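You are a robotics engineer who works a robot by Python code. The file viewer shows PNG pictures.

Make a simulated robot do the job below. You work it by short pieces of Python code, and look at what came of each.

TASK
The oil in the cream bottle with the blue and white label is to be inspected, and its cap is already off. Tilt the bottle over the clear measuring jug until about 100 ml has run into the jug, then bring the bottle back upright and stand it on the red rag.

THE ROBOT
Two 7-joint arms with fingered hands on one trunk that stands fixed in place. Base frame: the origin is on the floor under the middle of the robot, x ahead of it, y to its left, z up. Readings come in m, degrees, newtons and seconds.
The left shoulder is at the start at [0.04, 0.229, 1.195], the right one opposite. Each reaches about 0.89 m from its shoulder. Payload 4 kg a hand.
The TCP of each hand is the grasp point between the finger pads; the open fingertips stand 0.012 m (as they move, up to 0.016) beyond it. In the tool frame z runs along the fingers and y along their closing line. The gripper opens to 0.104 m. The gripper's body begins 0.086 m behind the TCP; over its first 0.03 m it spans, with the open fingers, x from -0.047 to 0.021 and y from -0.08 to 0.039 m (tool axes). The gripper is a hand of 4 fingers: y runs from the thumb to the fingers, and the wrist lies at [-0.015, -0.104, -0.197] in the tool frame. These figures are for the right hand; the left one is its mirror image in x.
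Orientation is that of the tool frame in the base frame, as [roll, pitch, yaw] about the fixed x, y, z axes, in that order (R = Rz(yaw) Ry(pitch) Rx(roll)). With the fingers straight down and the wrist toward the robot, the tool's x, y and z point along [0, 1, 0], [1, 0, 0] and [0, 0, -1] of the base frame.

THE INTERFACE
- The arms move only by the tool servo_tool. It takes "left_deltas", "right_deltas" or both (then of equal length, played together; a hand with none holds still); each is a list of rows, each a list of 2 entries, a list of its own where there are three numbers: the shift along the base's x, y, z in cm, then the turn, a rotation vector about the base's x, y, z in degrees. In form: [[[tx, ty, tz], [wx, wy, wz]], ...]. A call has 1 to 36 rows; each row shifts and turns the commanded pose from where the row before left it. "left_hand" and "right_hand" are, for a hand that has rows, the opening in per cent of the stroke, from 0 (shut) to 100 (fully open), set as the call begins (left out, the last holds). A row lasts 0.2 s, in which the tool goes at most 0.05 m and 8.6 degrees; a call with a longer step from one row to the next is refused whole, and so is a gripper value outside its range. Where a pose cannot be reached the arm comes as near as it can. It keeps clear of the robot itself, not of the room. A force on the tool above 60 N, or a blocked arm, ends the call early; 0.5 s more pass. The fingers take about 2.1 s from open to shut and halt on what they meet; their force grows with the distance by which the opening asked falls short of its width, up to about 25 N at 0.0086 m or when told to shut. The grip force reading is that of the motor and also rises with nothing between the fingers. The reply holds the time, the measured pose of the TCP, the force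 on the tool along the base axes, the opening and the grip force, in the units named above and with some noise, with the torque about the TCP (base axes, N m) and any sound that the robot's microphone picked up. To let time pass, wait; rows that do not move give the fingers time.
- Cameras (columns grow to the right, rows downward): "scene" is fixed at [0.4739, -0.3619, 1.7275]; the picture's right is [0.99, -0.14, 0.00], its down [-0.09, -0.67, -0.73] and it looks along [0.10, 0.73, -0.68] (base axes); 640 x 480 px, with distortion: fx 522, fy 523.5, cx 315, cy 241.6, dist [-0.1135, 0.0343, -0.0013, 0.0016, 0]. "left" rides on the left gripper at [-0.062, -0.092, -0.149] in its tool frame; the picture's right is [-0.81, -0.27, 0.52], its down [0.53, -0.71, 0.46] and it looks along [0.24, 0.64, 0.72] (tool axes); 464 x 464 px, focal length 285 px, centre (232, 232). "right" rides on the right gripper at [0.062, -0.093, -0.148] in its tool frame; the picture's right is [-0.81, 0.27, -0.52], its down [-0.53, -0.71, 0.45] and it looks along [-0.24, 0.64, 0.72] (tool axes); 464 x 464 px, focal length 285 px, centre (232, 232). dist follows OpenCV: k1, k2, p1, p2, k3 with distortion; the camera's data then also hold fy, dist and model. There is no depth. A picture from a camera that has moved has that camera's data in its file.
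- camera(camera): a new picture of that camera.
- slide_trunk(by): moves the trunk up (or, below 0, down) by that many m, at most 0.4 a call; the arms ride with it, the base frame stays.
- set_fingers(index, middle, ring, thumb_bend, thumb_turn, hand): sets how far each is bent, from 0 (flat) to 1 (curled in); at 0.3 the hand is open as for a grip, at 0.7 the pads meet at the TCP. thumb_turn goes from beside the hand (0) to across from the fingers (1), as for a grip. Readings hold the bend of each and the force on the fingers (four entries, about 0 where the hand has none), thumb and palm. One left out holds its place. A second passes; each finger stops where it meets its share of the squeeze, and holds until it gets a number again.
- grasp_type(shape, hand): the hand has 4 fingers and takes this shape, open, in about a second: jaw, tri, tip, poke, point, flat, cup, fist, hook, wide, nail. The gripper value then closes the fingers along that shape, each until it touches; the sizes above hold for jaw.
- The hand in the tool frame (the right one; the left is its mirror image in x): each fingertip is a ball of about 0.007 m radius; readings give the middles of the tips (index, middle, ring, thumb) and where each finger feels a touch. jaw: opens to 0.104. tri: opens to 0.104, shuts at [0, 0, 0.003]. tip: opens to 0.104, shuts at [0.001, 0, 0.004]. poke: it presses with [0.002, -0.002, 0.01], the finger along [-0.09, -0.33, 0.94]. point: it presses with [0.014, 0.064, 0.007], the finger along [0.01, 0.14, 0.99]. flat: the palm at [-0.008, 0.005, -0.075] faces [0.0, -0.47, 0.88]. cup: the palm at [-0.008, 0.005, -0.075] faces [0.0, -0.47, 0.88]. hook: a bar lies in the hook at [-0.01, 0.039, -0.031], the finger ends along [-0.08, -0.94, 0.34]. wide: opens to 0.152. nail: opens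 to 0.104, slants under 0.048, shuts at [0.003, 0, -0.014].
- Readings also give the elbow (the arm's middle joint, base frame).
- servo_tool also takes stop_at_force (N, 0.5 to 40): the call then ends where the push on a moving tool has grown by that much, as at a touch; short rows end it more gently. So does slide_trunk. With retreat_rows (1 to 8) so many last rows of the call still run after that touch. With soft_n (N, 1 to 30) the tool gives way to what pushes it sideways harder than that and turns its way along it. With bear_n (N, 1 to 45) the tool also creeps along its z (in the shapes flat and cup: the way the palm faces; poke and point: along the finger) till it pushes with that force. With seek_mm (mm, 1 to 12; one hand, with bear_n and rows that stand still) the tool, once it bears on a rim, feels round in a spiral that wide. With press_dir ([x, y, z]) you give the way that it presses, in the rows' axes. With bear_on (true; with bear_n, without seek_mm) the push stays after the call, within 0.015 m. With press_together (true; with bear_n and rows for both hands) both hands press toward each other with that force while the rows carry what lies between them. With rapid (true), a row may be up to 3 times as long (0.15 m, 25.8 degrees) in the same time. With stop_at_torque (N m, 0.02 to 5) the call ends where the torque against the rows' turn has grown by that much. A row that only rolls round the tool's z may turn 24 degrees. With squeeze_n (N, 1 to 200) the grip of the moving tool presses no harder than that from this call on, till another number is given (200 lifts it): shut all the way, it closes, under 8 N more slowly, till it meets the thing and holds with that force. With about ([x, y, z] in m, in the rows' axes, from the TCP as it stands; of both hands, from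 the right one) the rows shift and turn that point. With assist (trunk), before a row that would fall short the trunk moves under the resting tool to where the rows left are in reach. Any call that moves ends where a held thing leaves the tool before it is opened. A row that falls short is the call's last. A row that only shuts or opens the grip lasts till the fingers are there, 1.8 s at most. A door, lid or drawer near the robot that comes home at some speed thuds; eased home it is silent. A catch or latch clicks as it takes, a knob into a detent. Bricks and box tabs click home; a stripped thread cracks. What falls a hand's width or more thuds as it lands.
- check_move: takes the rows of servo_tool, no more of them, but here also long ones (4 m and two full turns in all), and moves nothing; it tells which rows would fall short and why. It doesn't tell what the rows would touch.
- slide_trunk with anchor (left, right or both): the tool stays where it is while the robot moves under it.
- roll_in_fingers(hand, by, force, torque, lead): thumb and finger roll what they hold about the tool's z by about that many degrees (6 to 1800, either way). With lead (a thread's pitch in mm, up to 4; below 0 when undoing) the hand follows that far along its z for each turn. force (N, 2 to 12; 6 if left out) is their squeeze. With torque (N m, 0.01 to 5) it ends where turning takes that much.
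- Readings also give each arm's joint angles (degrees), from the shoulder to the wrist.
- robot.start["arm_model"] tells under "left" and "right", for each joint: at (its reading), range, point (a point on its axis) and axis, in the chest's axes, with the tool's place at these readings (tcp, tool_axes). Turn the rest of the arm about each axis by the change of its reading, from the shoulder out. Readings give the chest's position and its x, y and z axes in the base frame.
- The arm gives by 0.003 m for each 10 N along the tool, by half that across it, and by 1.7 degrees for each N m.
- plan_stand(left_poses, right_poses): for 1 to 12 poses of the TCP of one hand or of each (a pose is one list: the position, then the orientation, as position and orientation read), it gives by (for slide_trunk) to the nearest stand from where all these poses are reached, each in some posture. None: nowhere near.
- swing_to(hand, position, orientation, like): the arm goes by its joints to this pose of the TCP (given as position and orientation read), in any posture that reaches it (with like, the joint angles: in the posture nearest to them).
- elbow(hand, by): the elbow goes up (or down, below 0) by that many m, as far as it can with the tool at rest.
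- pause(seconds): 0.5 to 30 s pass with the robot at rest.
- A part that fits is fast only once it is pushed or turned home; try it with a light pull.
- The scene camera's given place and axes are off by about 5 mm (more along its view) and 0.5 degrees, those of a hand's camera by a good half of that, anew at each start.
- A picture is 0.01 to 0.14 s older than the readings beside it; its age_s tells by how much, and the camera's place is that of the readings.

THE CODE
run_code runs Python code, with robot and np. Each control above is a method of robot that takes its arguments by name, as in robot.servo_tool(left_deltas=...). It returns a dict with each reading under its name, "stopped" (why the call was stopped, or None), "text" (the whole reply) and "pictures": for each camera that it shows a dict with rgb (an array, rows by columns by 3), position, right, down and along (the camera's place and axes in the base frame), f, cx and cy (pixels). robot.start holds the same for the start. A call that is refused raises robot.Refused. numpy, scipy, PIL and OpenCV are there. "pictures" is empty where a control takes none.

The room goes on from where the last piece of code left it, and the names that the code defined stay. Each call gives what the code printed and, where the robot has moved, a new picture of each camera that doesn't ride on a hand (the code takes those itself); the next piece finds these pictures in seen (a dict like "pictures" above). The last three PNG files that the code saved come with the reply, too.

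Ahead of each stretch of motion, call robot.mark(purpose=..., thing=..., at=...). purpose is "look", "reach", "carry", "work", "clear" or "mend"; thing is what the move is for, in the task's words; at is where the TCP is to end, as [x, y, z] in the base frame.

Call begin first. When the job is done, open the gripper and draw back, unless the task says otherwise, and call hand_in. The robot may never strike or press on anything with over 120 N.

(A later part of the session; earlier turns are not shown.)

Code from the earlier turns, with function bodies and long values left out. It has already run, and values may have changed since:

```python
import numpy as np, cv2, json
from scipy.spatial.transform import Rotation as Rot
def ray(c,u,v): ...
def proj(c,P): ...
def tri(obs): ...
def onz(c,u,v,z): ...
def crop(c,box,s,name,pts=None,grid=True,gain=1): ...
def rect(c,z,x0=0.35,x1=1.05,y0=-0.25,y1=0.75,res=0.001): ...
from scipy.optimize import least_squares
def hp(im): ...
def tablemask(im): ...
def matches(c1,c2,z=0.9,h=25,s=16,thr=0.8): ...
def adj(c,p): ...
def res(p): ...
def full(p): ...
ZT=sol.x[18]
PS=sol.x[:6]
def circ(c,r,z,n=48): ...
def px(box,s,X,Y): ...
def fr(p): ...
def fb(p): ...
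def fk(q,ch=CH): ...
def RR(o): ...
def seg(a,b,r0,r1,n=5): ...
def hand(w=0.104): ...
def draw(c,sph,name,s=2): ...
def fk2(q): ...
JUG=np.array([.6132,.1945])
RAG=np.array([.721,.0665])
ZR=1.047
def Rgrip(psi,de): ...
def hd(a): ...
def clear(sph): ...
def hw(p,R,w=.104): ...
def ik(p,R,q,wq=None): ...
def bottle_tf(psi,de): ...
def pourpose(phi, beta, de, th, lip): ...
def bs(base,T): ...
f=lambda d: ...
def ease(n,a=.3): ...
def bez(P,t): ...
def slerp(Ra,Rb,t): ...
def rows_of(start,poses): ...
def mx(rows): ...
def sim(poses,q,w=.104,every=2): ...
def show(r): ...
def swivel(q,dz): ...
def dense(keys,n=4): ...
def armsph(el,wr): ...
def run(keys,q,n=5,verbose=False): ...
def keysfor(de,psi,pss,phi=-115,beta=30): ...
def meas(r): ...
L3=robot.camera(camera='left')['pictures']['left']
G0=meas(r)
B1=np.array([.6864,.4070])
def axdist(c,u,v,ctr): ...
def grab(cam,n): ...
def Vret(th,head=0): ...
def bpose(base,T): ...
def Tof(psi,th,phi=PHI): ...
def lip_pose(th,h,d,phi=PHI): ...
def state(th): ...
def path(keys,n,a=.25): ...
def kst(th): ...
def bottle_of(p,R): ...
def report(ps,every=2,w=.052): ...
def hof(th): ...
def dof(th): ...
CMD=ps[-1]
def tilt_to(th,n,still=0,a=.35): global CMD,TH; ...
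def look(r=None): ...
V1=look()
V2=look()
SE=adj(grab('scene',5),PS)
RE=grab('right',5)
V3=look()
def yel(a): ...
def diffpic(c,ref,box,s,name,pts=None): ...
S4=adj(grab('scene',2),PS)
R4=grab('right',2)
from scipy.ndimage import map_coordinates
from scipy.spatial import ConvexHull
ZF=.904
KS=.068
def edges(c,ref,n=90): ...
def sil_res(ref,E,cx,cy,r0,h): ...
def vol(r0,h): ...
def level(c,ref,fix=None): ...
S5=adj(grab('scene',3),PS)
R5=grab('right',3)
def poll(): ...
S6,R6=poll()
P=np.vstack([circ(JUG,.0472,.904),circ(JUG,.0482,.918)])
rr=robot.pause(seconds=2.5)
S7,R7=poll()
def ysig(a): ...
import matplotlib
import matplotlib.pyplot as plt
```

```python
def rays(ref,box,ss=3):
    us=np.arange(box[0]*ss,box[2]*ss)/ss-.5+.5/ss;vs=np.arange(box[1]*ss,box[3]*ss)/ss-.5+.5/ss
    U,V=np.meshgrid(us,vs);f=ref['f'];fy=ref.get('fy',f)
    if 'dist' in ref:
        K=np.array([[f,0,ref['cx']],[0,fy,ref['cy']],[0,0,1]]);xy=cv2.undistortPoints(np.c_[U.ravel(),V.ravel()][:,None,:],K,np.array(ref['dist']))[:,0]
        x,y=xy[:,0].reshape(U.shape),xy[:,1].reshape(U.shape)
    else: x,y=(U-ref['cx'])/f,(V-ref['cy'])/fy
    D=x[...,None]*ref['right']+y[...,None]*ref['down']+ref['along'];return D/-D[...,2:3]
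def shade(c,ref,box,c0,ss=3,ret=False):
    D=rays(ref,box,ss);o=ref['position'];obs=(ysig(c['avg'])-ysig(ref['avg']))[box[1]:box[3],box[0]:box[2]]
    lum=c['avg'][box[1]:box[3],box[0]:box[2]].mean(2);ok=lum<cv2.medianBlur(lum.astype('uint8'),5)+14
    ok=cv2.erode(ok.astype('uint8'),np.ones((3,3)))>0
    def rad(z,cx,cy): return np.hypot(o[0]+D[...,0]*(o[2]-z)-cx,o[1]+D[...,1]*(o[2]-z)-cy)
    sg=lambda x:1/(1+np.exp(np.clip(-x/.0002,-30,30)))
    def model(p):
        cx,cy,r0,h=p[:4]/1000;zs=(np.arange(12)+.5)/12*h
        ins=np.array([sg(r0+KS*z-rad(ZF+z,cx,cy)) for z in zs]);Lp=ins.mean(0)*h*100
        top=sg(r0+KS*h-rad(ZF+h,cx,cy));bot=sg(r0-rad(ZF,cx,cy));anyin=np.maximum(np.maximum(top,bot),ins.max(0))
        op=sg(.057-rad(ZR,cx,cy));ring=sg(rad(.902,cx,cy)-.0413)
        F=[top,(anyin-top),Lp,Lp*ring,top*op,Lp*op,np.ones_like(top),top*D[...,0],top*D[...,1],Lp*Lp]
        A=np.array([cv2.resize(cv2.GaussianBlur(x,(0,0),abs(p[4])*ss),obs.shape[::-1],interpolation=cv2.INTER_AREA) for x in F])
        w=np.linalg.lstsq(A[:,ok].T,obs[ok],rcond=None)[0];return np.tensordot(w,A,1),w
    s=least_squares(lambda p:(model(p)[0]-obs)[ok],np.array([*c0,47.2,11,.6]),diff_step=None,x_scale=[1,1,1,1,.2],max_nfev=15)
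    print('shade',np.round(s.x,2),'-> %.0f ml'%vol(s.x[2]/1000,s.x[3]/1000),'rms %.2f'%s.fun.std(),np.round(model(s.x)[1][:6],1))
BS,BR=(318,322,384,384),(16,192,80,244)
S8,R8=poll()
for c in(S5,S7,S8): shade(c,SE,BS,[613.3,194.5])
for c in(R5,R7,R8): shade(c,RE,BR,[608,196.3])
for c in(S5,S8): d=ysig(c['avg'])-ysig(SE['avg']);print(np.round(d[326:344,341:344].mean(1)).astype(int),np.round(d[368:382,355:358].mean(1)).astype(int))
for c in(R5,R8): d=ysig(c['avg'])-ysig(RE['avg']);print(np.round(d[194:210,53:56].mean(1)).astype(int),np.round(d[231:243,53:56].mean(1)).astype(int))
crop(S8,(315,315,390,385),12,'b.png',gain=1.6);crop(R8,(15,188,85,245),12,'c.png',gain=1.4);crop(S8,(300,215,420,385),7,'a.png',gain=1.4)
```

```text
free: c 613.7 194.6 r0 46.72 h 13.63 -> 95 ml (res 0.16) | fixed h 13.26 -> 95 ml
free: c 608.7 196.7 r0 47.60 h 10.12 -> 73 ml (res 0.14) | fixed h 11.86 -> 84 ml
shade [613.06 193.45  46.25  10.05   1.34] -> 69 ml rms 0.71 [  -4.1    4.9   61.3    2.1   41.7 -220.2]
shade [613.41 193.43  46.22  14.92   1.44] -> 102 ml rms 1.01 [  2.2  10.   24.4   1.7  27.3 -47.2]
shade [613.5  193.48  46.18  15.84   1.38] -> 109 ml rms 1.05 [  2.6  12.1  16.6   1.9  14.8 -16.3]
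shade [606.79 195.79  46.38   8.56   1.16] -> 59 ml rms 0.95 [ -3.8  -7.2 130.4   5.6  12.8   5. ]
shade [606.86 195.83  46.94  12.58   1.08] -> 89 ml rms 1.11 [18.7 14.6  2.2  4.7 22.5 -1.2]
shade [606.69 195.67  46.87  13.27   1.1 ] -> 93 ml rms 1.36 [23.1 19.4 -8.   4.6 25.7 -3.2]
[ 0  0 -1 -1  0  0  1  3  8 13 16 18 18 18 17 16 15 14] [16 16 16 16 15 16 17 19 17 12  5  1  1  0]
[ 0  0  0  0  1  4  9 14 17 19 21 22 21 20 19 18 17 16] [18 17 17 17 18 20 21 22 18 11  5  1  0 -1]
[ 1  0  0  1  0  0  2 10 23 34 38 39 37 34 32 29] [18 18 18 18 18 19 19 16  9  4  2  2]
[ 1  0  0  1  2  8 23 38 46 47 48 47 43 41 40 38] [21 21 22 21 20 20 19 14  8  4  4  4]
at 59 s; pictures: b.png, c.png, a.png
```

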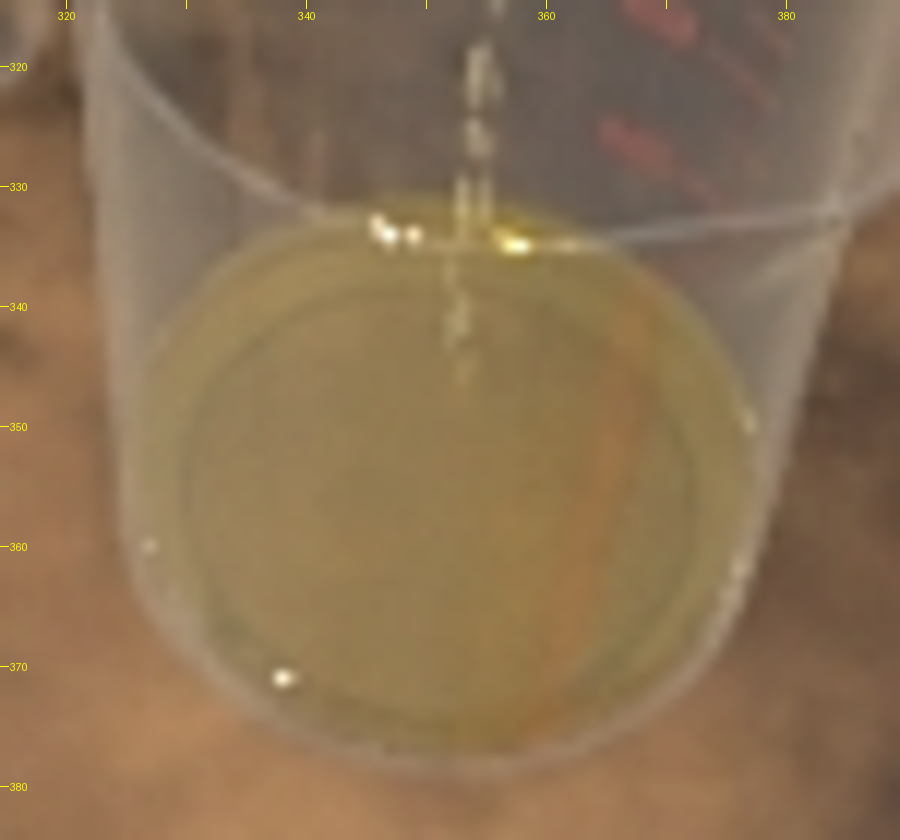

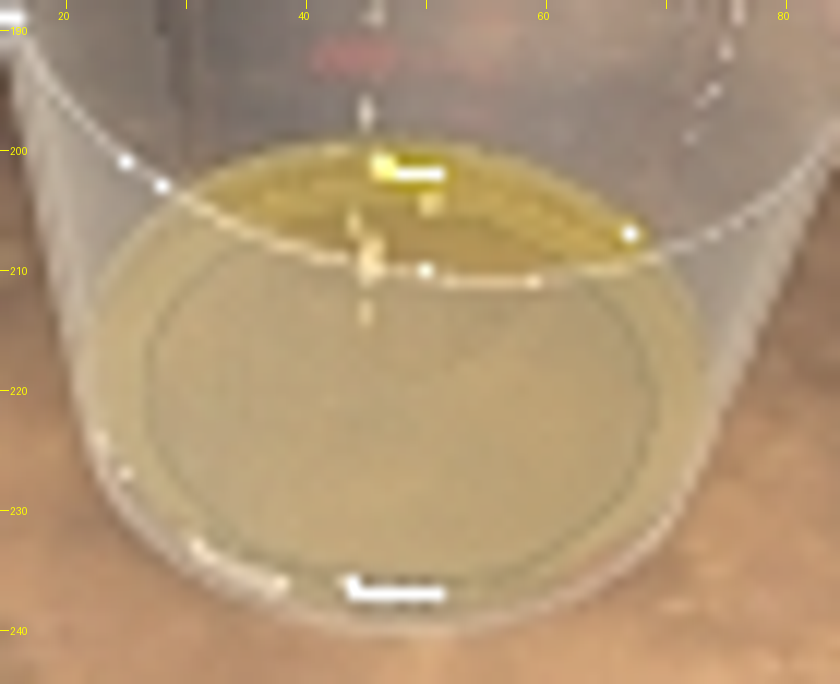

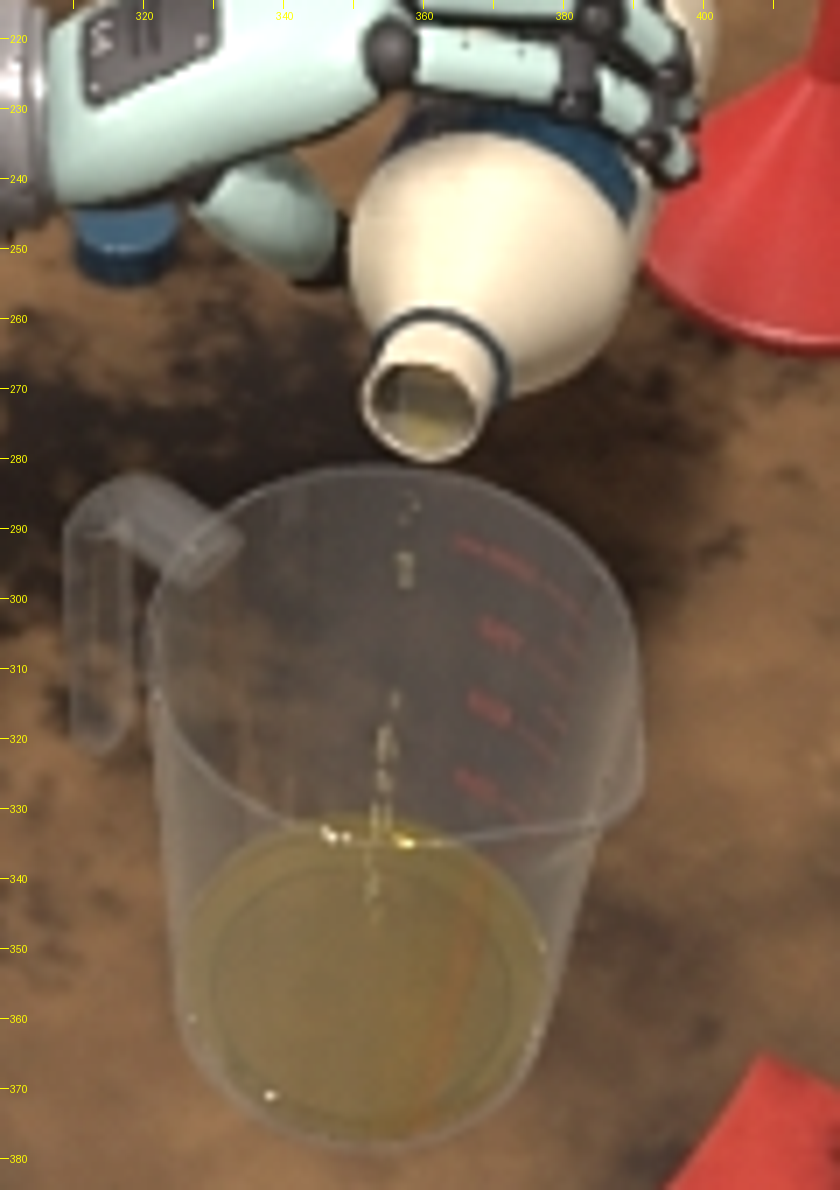

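```python
r=tilt_to(52,11,10,a=.3)
S9,R9=poll()
crop(S9,(290,200,440,400),6,'a.png',gain=1.4)
l=robot.camera(camera='left')['pictures']['left'];crop(l,(0,0,464,464),2,'b.png')
shade(S9,SE,BS,[613.3,194.5]);shade(R9,RE,BR,[608,196.3])
```

```text
t 67.1 stopped None tilt 51.8 F [-0.02, 0.01, -4.05] pos [0.677, 0.2951, 1.071] el [0.1602, 0.4762, 1.0811] [16.7, 7.6, 2.9, 0.1, 30.2, 0.0]
free: c 612.4 190.1 r0 43.15 h 16.84 -> 101 ml (res 0.39) | fixed h 6.08 -> 43 ml
free: c 599.4 191.1 r0 40.00 h 31.44 -> 167 ml (res 0.23) | fixed h 5.66 -> 40 ml
shade [614.33 195.37  45.98   6.56   1.3 ] -> 44 ml rms 0.92 [      8.9      49.4    -163.8       5.9   12650.8 -318327. ]
shade [606.33 195.87  44.89  10.4    1.44] -> 67 ml rms 0.90 [  41.7   60.7 -171.7    7.5   15.8   -7.4]
at 67 s; pictures: scene, a.png, b.png
```

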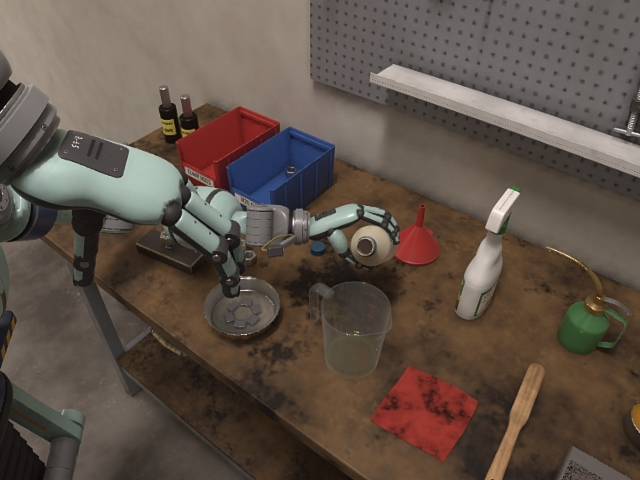

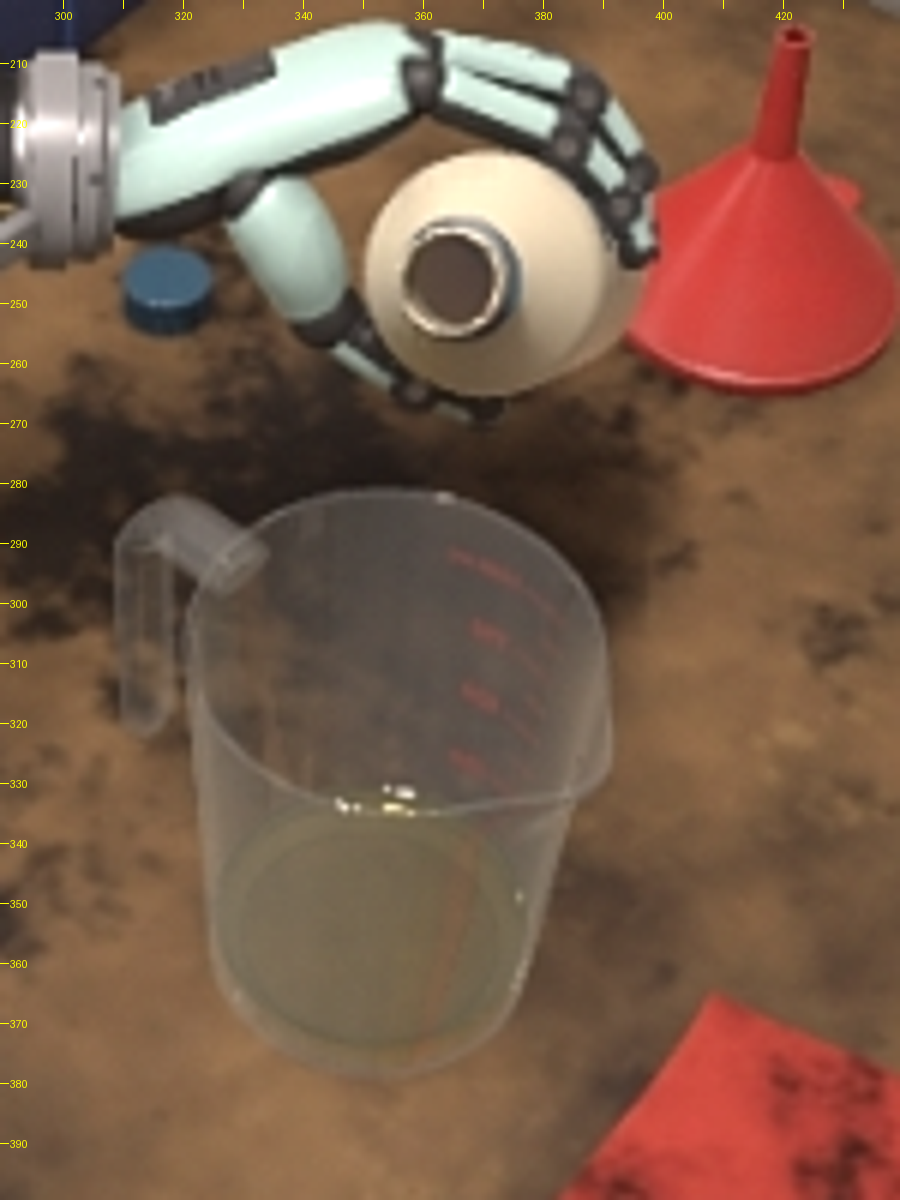

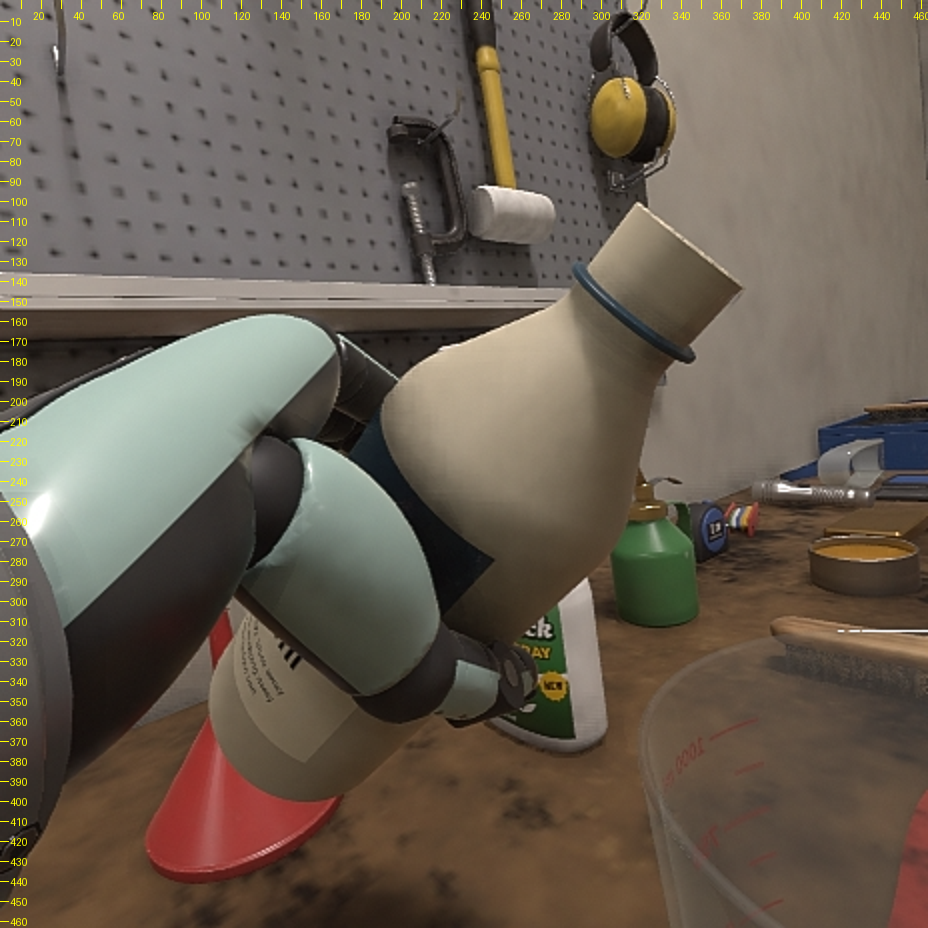

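```python
S10=adj(grab('scene',6),PS);R10=grab('right',6)
P=np.vstack([circ([613.3e-3,194.5e-3],.0472,.904),circ([613.3e-3,194.5e-3],.0482,.918)])
def enh(c,box,s,name,pts=None,lo=50,hi=150):
    cc=dict(c);cc['rgb']=np.clip((c['avg']-lo)*255/(hi-lo),0,255).astype('uint8');crop(cc,box,s,name,pts)
enh(S10,(315,315,390,385),12,'a.png',P,40,130);enh(R10,(15,188,85,245),12,'b.png',P+[-.0053,.0018,0],50,160)
enh(S8,(315,315,390,385),12,'c.png',P,40,130)
```

```text
at 67 s; pictures: a.png, b.png, c.png
```

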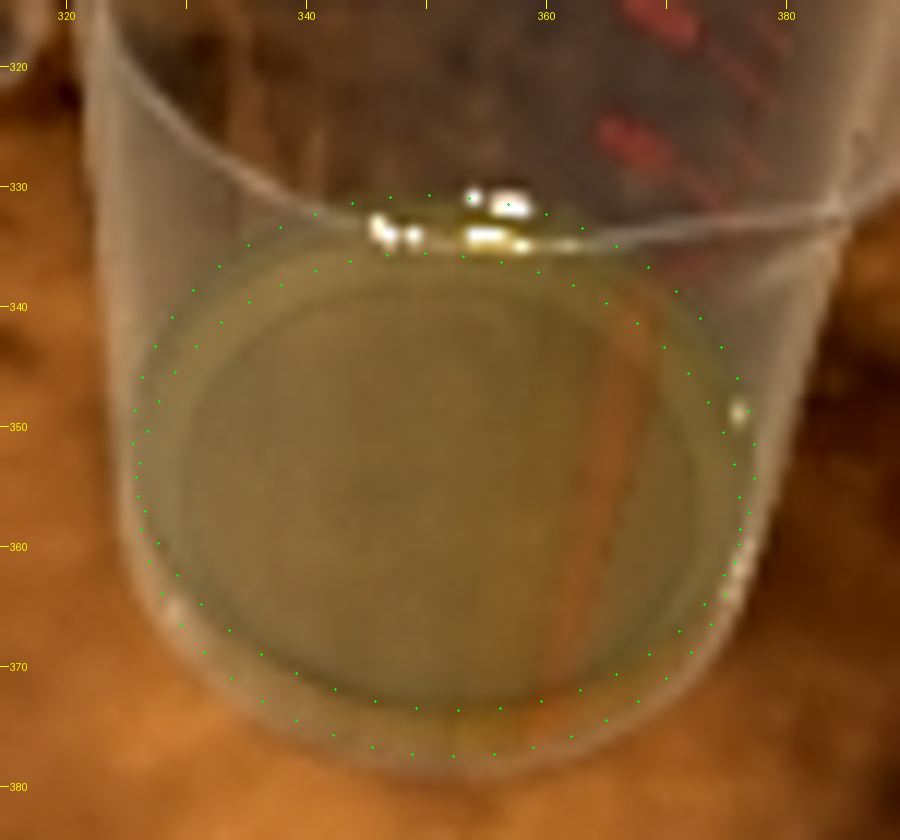

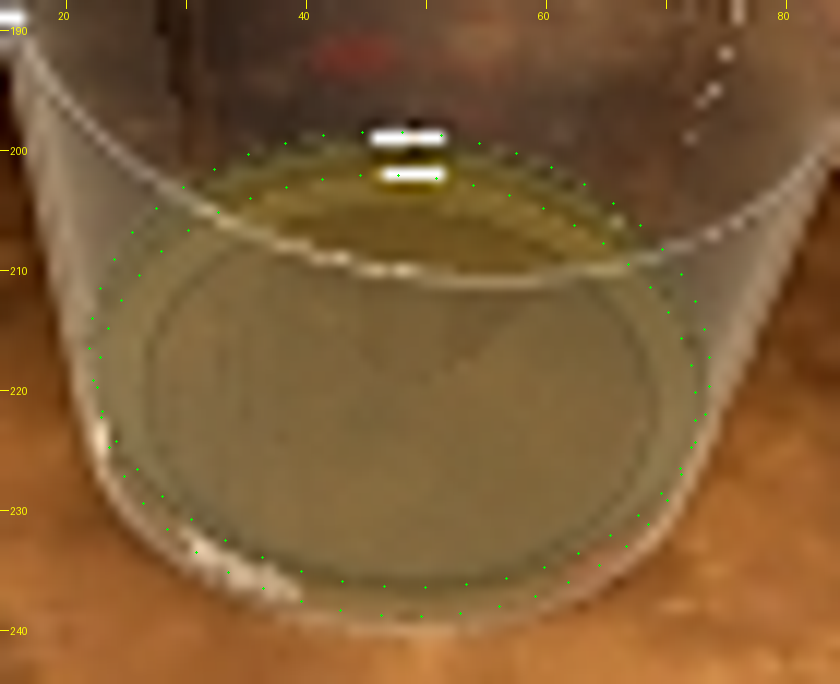

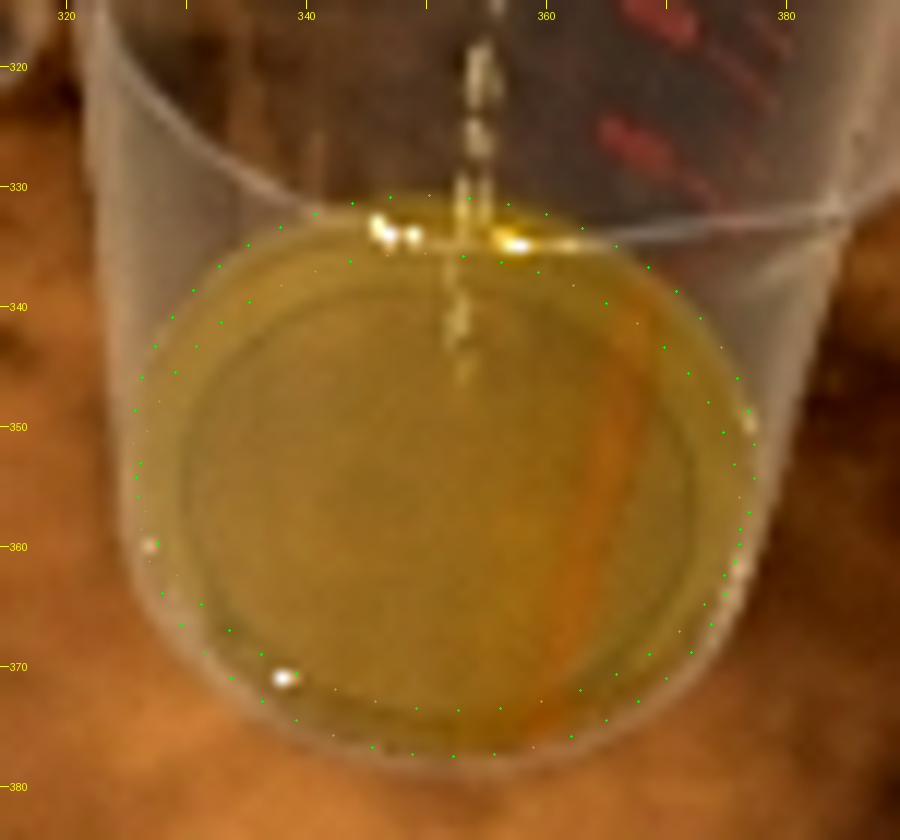

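```python
Lc=robot.camera(camera='left')['pictures']['left'];now=meas(r)
def toolcam(c,pose):
    p,R=pose;d=dict(c);d['position']=R.T@(c['position']-p)
    for k in('right','down','along'): d[k]=R.T@c[k]
    return d
b,T=bottle_of(*now)
def bcircs(b,T): return np.vstack([circ([0,0],.014,.198,24)@T.T+b,circ([0,0],.0345,.135)@T.T+b,circ([0,0],.0345,.004)@T.T+b])
enh(S10,(340,215,410,275),13,'a.png',bcircs(b,T),20,220)
crop(L3,(90,90,390,410),3,'b.png',bcircs(*bottle_of(*G0)),gain=1.4);crop(Lc,(90,90,390,410),3,'c.png',bcircs(b,T),gain=1.4)
```

```text
at 67 s; pictures: a.png, b.png, c.png
```

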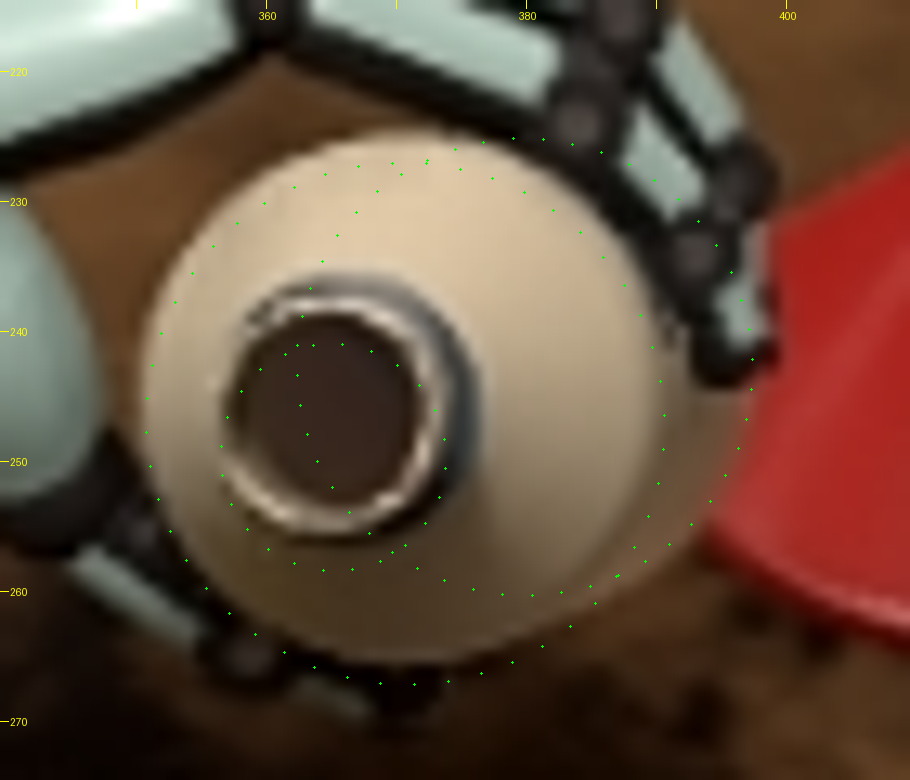

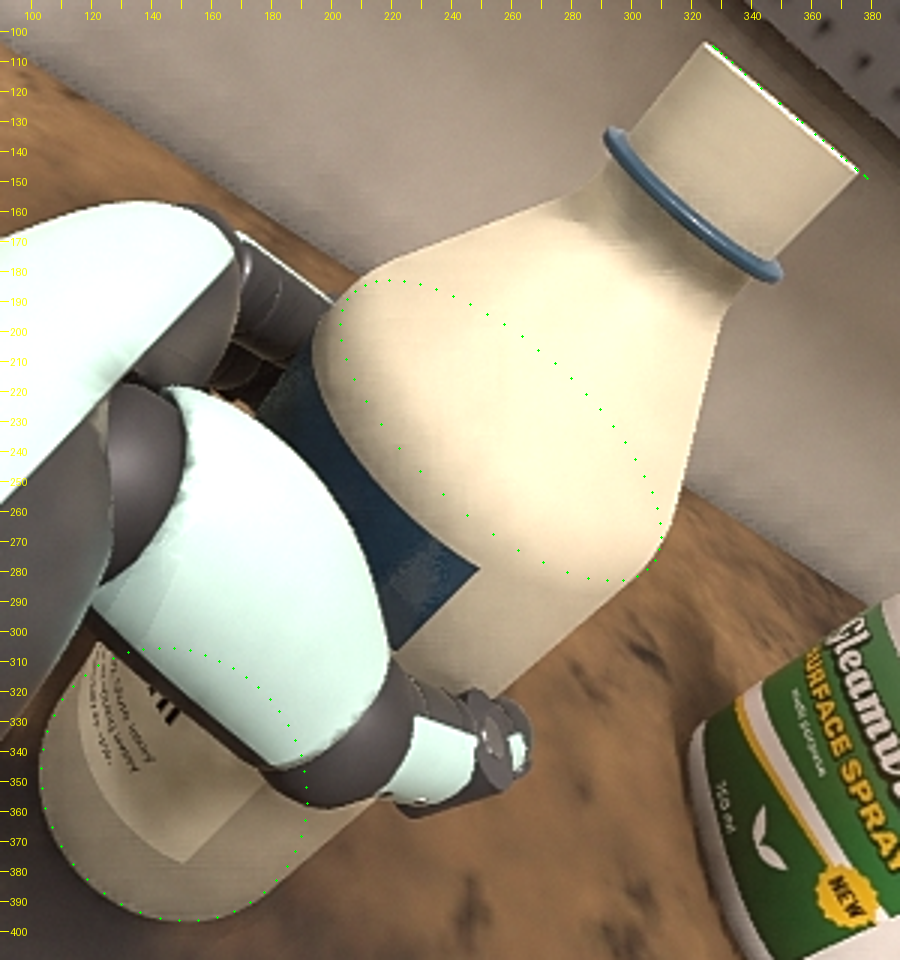

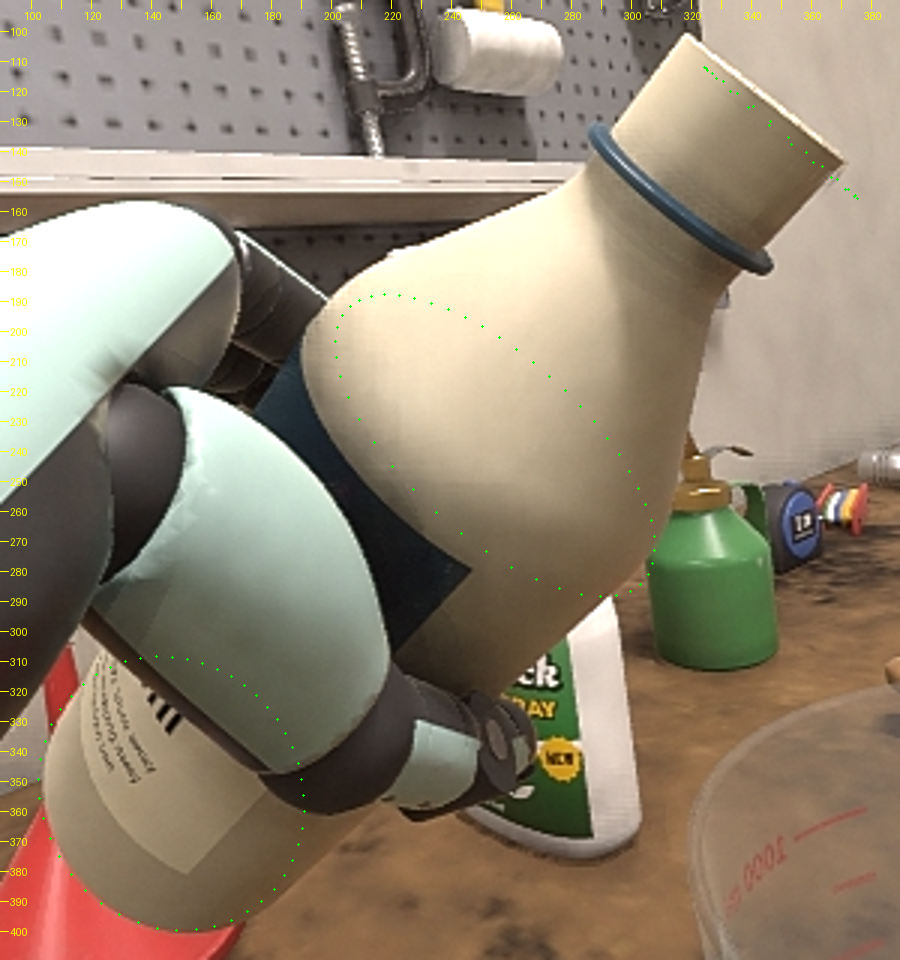

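```python
TC=toolcam(L3,G0)
# present tool pose from the hand camera's pose
Cn=np.c_[Lc['right'],Lc['down'],Lc['along']];Ct=np.c_[TC['right'],TC['down'],TC['along']]
Rn=Rot.from_matrix(Cn@Ct.T).as_matrix();pn=Lc['position']-Rn@TC['position'];print(pn,now[0],CMD[0],Rot.from_matrix(Rn@CMD[1].T).as_rotvec(degrees=True))
A_=[(704,43),(861,175),(603,133),(783,273),(480,568),(184,862),(39,775),(185,921)]
B_=[(687,33),(846,162),(589,129),(773,267),(473,568),(187,875),(43,780),(185,932)]
P3=[]
for i,a in enumerate(A_):
    o,d=ray(L3,*px((90,90),3,*a));t=((B1-o[:2])@d[:2])/(d[:2]@d[:2])
    if i in(4,5):
        m=np.linalg.norm(o[:2]+d[:2]*t-B1);t-=np.sqrt(.0347**2-m*m)/np.linalg.norm(d[:2])
    if i in(6,7): t=(ZT+.004-o[2])/d[2]
    P3.append(o+d*t)
P3=np.array(P3);uvB=np.array([px((90,90),3,*a) for a in B_]);C0=np.r_[B1,ZT+.088]
def rs(p):
    Q=(P3-C0)@Rot.from_rotvec(p[:3],degrees=True).as_matrix().T+C0+p[3:]/1000
    return np.r_[((proj(L3,Q)-uvB)/.5).ravel(),p[3:]/1.0,p[2]/3]
s=least_squares(rs,np.zeros(6));print(s.x,np.round(s.fun,1))
dT=Rot.from_rotvec(s.x[:3],degrees=True).as_matrix();b1=dT@(np.r_[B1,ZT]-C0)+C0+s.x[3:]/1000
TB2=dT.T@(G0[0]-b1);RB2=dT.T@G0[1]
T=Rn@RB2.T;b=pn-T@TB2
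enh(S10,(340,215,410,275),13,'a.png',bcircs(b,T),20,220)
```

```text
[0.6766 0.2937 1.0734] [0.677  0.2951 1.071 ] [0.6747 0.293  1.073 ] [-0.1273  0.034  -0.3924]
[-1.2643 -0.638  -0.9192 -0.9061 -0.7036 -0.2163] [-0.   1.5  1.8  1.1 -0.3 -0.5 -0.  -1.5 -1.6 -0.9 -1.4 -2.7 -0.6  3.1
  2.3 -0.2 -0.9 -0.7 -0.2 -0.3]
at 67 s; pictures: a.png
```

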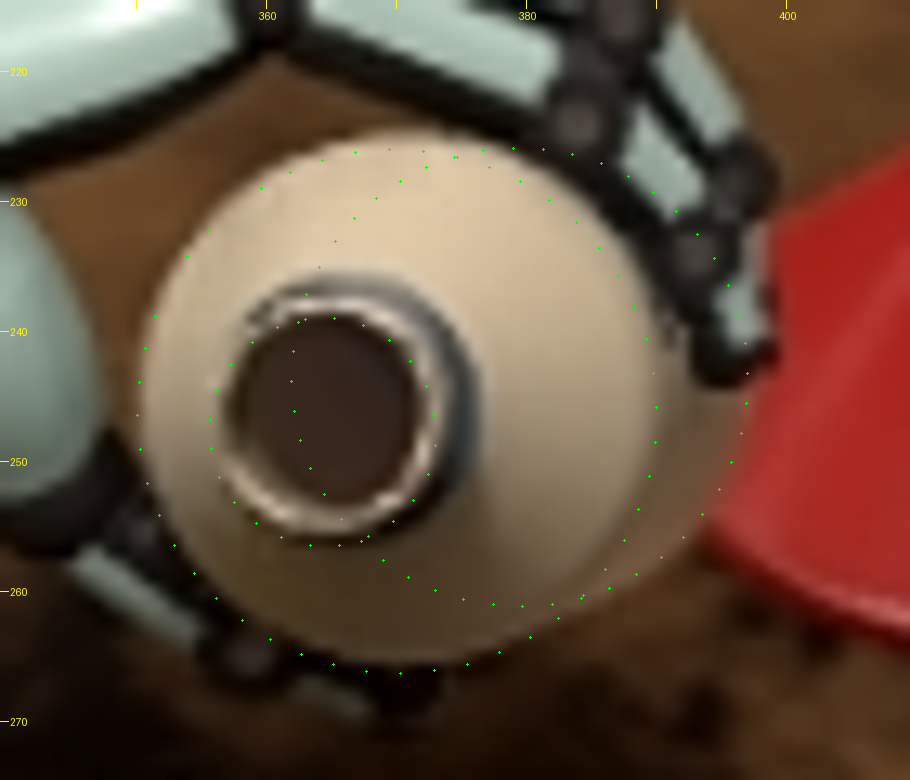

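```python
TB,RB=TB2,RB2;PSI0=np.degrees(np.arctan2(RB[1,2],RB[0,2]))
PSS=10;SPOT=RAG+[-.002,-.004]
PSET,RS=bpose(np.r_[SPOT,ZT+.002],Tof(PSS,0));print(PSET)
keys=[(CMD[0],-55,51),(np.array([.688,.300,1.112]),-50,28),(np.array([.712,.262,1.152]),-37,8),(np.array([.732,.17,1.16]),-14,0),(PSET+[0,.012,.125],6,0),(PSET+[0,0,.06],PSS,0),(PSET+[0,0,.014],PSS,0)]
ps=path(keys,29,.2)
# blend out the small offset between the commanded pose and the path's start
dR=CMD[1]@(Tof(-55,51)@RB).T
ps=[(p,slerp(dR,np.eye(3),min(1,(i+1)/8))@R) for i,(p,R) in enumerate(ps)]
rows=rows_of(CMD,ps);print(mx(rows));report(ps,2,.075)
print(run([CMD]+ps[1::3]+[ps[-1],(PSET,RS)],np.array(r['left_joint angles']),2,True))
print(robot.check_move(left_deltas=rows+[[[0,0,-1.8],[0,0,0]]])['text'][:400])
```

```text
[0.7361 0.0656 0.9904]
(np.float64(2.43572727290607), np.float64(5.708925494913801))
[0.675 0.294 1.074] 50 {'jug': 25, 'handle': 50} B {'jug': 32, 'handle': 67}
[0.678 0.297 1.084] 44 {'jug': 26, 'handle': 59} B {'jug': 44}
[0.683 0.3   1.101] 34 {'jug': 36} B {'jug': 58}
[0.692 0.298 1.12 ] 24 {'jug': 54} B {'jug': 64}
[0.703 0.282 1.141] 14 {} B {'jug': 52}
[0.713 0.259 1.153] 7 {} B {'jug': 37}
[0.722 0.23  1.157] 3 {} B {'jug': 27}
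[0.729 0.194 1.159] 1 {} B {'jug': 27}
[0.733 0.159 1.159] 0 {} B {'jug': 30}
[0.735 0.119 1.147] 0 {} B {'jug': 34}
[0.736 0.086 1.126] 0 {'jug': 58} B {'jug': 48}
[0.736 0.071 1.095] 0 {'jug': 36} B {'jug': 59}
[0.736 0.066 1.049] 0 {'jug': 31} B {'jug': 64, 'tab': 61, 'table': 60}
[0.736 0.066 1.017] 0 {'jug': 36} B {'jug': 64, 'tab': 28, 'table': 28}
[0.736 0.066 1.004] 0 {'jug': 39, 'tab': 64, 'table': 64} B {'jug': 64, 'tab': 16, 'table': 16}
[0.736 0.066 1.004] 0 {'jug': 39, 'tab': 64, 'table': 64} B {'jug': 64, 'tab': 16, 'table': 16}
[0.676 0.295 1.078] [ 24.  48. -27. 103.  -4. -26.  85.] 0.0 [0.17 0.48 1.08] {}
[0.683 0.3   1.101] [ 27.  49. -27. 103.   6. -29.  90.] 0.0 [0.18 0.48 1.09] {}
[0.697 0.291 1.131] [ 30.  44. -23. 104.  12. -40.  96.] 0.0 [0.21 0.46 1.08] {}
[0.713 0.259 1.153] [ 34.  32. -21. 105.   3. -55. 104.] 0.0 [0.24 0.4  1.06] {}
[0.726 0.212 1.158] [ 37.  18. -23. 102. -15. -70. 113.] 0.0 [0.28 0.32 1.04] {}
[0.733 0.159 1.159] [ 42.   5. -28.  94. -34. -81. 122.] 0.0 [0.3  0.24 1.05] {}
[0.736 0.1   1.137] [ 46.  -7. -33.  78. -49. -89. 135.] 0.0 [0.32 0.17 1.07] {}
[0.736 0.071 1.095] [ 48. -14. -35.  61. -56. -91. 147.] 0.0 [0.32 0.13 1.09] {}
[0.736 0.066 1.031] [ 48. -16. -36.  49. -57. -88. 159.] 0.0 [0.31 0.12 1.09] {}
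[0.736 0.066 1.004] [ 47. -17. -36.  44. -58. -86. 163.] 0.0 [0.31 0.11 1.09] {}
[0.736 0.066 1.004] [ 47. -17. -36.  44. -58. -86. 163.] 0.0 [0.31 0.11 1.09] {}
[0.736 0.066 0.99 ] [ 48. -17. -36.  41. -58. -85. 166.] 0.0 [0.31 0.11 1.09] {}
({'tray': 67, 'block': 67}, np.float64(0.0), 'q2min', -17, 'q6', -91, -25, 'q7max', 166, 'q4min', 41)
every row is in reach
left fingertips at the last pose, as now bent (base frame): [[0.738, 0.098, 0.99], [0.731, 0.101, 0.975], [0.721, 0.102, 0.96], [0.746, 0.034, 0.985]]
at 67 s; pictures: scene
```

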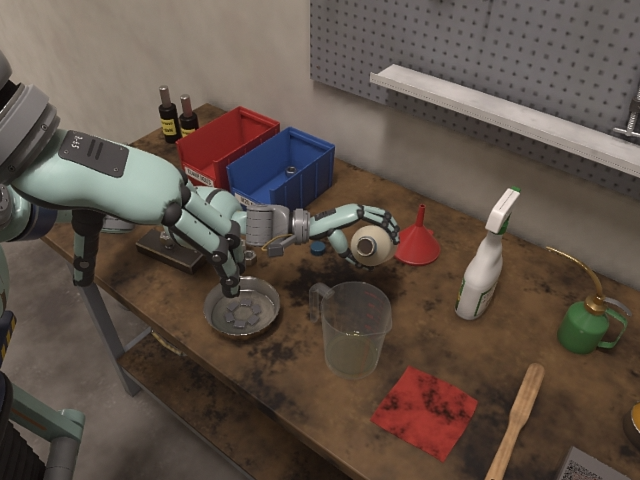

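```python
robot.mark(purpose='carry',thing='cream oil bottle, upright onto the red rag',at=[float(x) for x in PSET])
r=robot.servo_tool(left_deltas=rows);show(r);CMD=ps[-1]
b,T=bottle_of(*meas(r));print('base',b,'axis',T[:,2])
Sx=adj(robot.camera(camera='scene')['pictures']['scene'],PS);crop(Sx,(300,280,520,480),5,'a.png',bcircs(b,T),gain=1.4)
Lx=robot.camera(camera='left')['pictures']['left'];crop(Lx,(0,0,464,464),2,'b.png',bcircs(b,T))
Rx=robot.camera(camera='right')['pictures']['right'];crop(Rx,(0,100,240,300),4,'c.png',gain=1.3)
```

```text
stopped None t 73.9
  left_position [0.7386, 0.0676, 1.0039]
  left_orientation [176.2, 68.0, -174.1]
  left_ft_force [0.2, 0.2, -4.7]
  left_torque [0.0, -0.07, 0.01]
  left_grip_width 0.0495
  left_gripper_force 25.0
  left_finger forces [17.9, 8.6, 3.2, 0.0, 29.9, 0.0]
  left_joint angles [54.6, -10.1, -59.7, 43.7, -32.8, -93.1, 170.8]
  left_elbow [0.3229, 0.1397, 1.1155]
  chest position [0.0193, 0.0002, 1.2962]
base [0.7216 0.0648 0.9167] axis [-0.0013 -0.0023  1.    ]
at 74 s; pictures: scene, a.png, b.png, c.png
```

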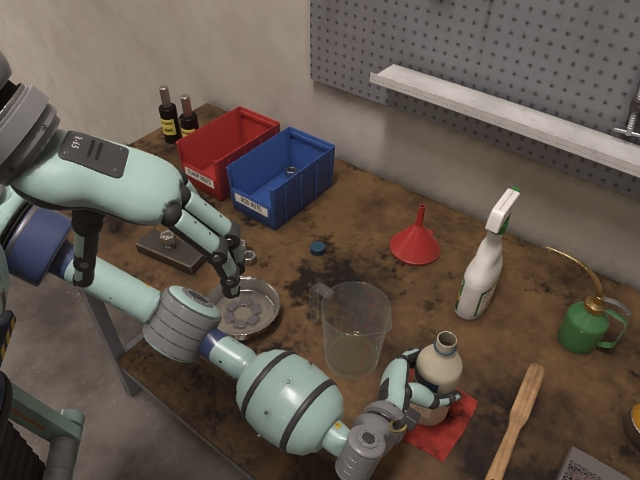

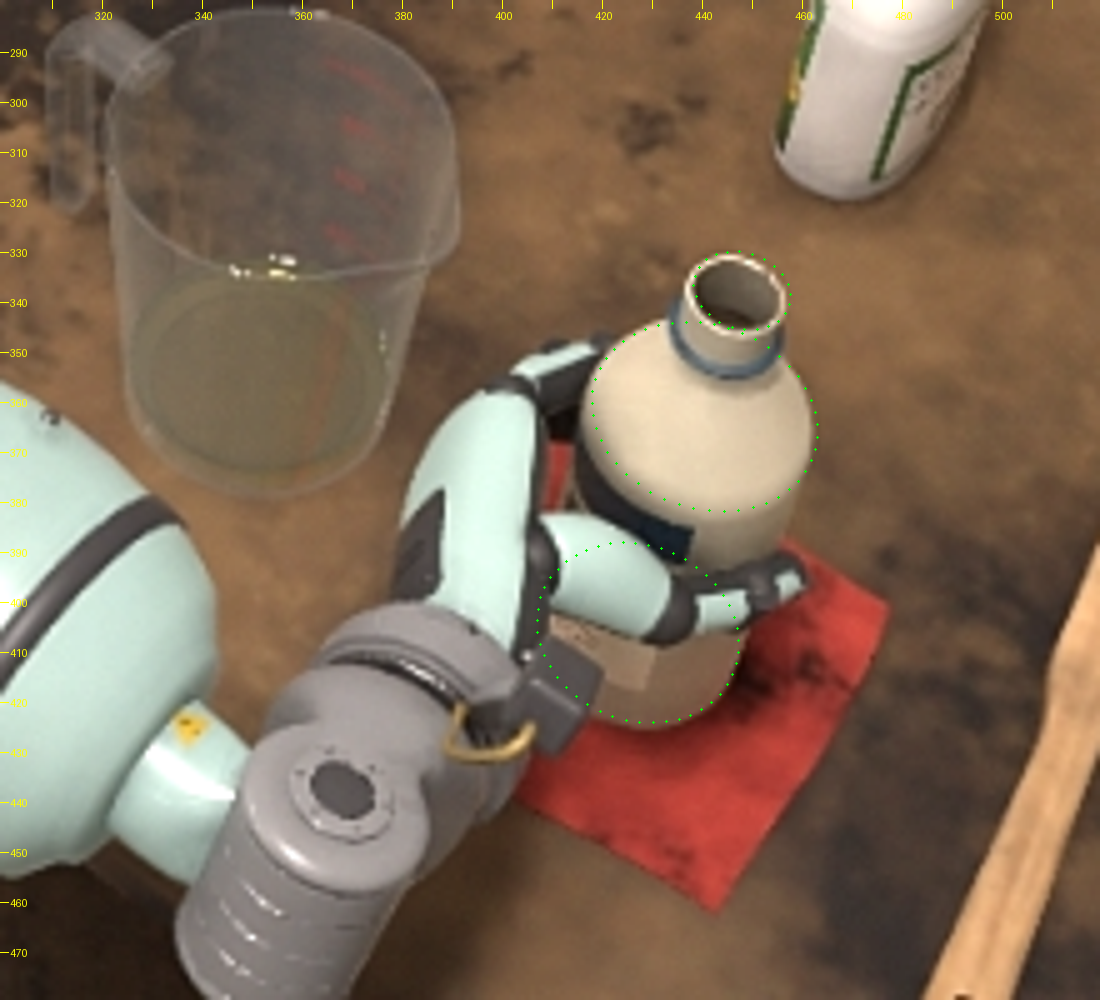

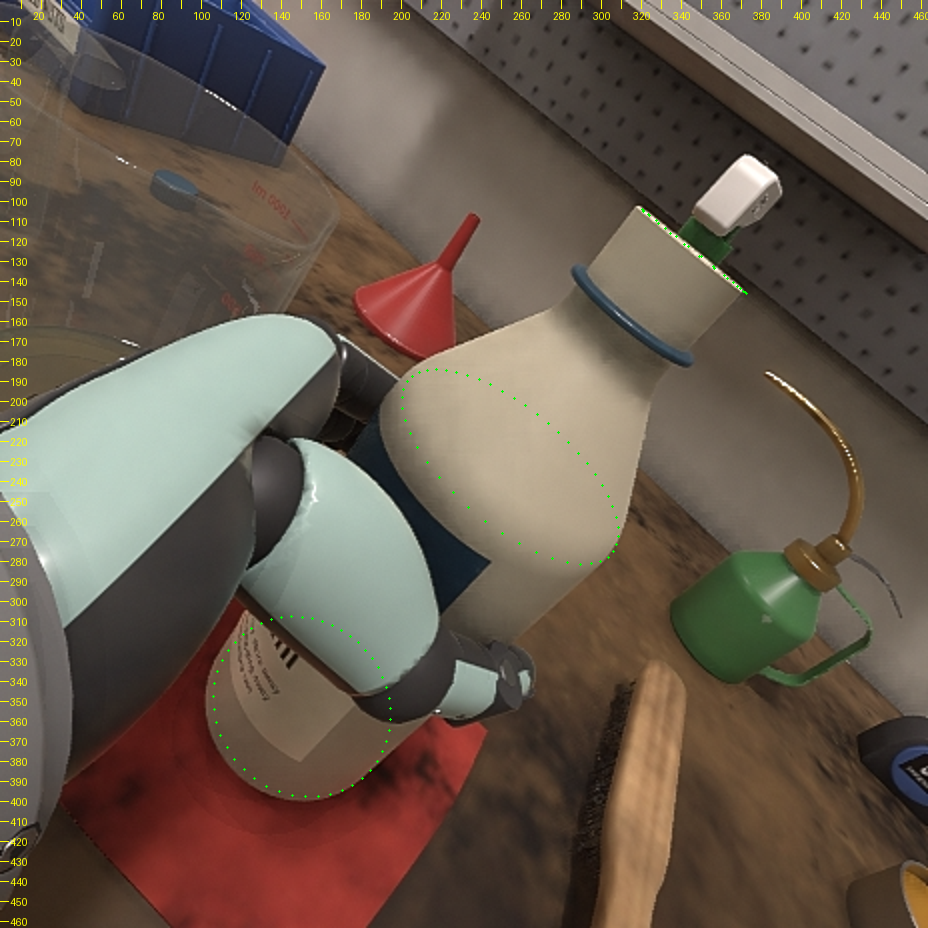

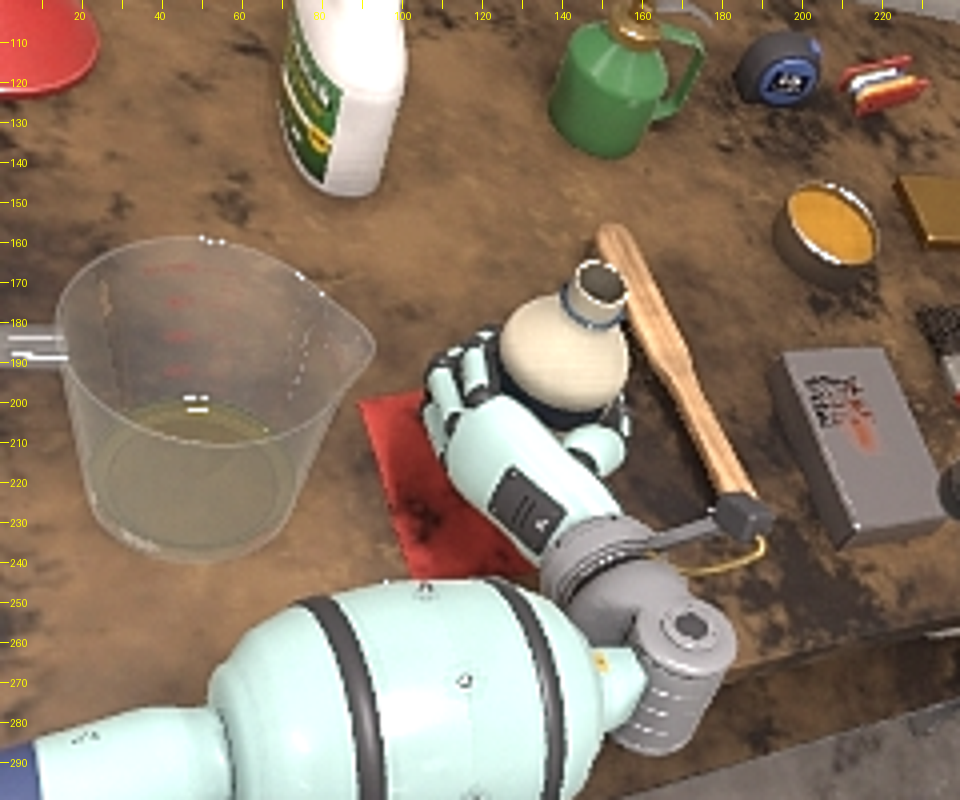

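```python
rows=[[[0,0,-.4],[0,0,0]]]*2+[[[0,0,-.2],[0,0,0]]]*7
print(robot.check_move(left_deltas=rows)['text'][:100])
r=robot.servo_tool(left_deltas=rows,stop_at_force=3.0);show(r);print(r['text'][:200])
b,T=bottle_of(*meas(r));print('base',b,'axis',T[:,2])
Lx=robot.camera(camera='left')['pictures']['left'];crop(Lx,(0,0,464,464),2,'b.png',bcircs(b,T))
```

```text
every row is in reach
left fingertips at the last pose, as now bent (base frame): [[0.738, 0.098, 0.
stopped stopped in row 8 (left hand): the force on the tool changed by as much as was asked; the commanded pose now lies on the row's line, as far along as the tool got t 76.0
  left_position [0.7377, 0.0673, 0.9892]
  left_orientation [176.2, 67.9, -174.0]
  left_ft_force [0.3, -0.2, -1.3]
  left_torque [0.02, 0.01, 0.02]
  left_grip_width 0.0495
  left_gripper_force 24.9
  left_finger forces [18.5, 8.1, 3.3, 0.0, 30.2, 0.0]
  left_joint angles [49.8, -14.5, -45.5, 40.3, -48.4, -87.6, 168.5]
  left_elbow [0.3038, 0.1207, 1.0996]
  chest position [0.0194, 0.0002, 1.2946]
clock: 76.0
left_position: [0.7377, 0.0673, 0.9892]
left_orientation: [176.2, 67.9, -174.0]
left_ft_force: [0.3, -0.2, -1.3]
left_torque: [0.02, 0.01, 0.02]
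left_grip_width: 0.0495
left_gripper_force:
base [0.7206 0.0644 0.9021] axis [ 0.0004 -0.0022  1.    ]
at 76 s; pictures: scene, b.png
```

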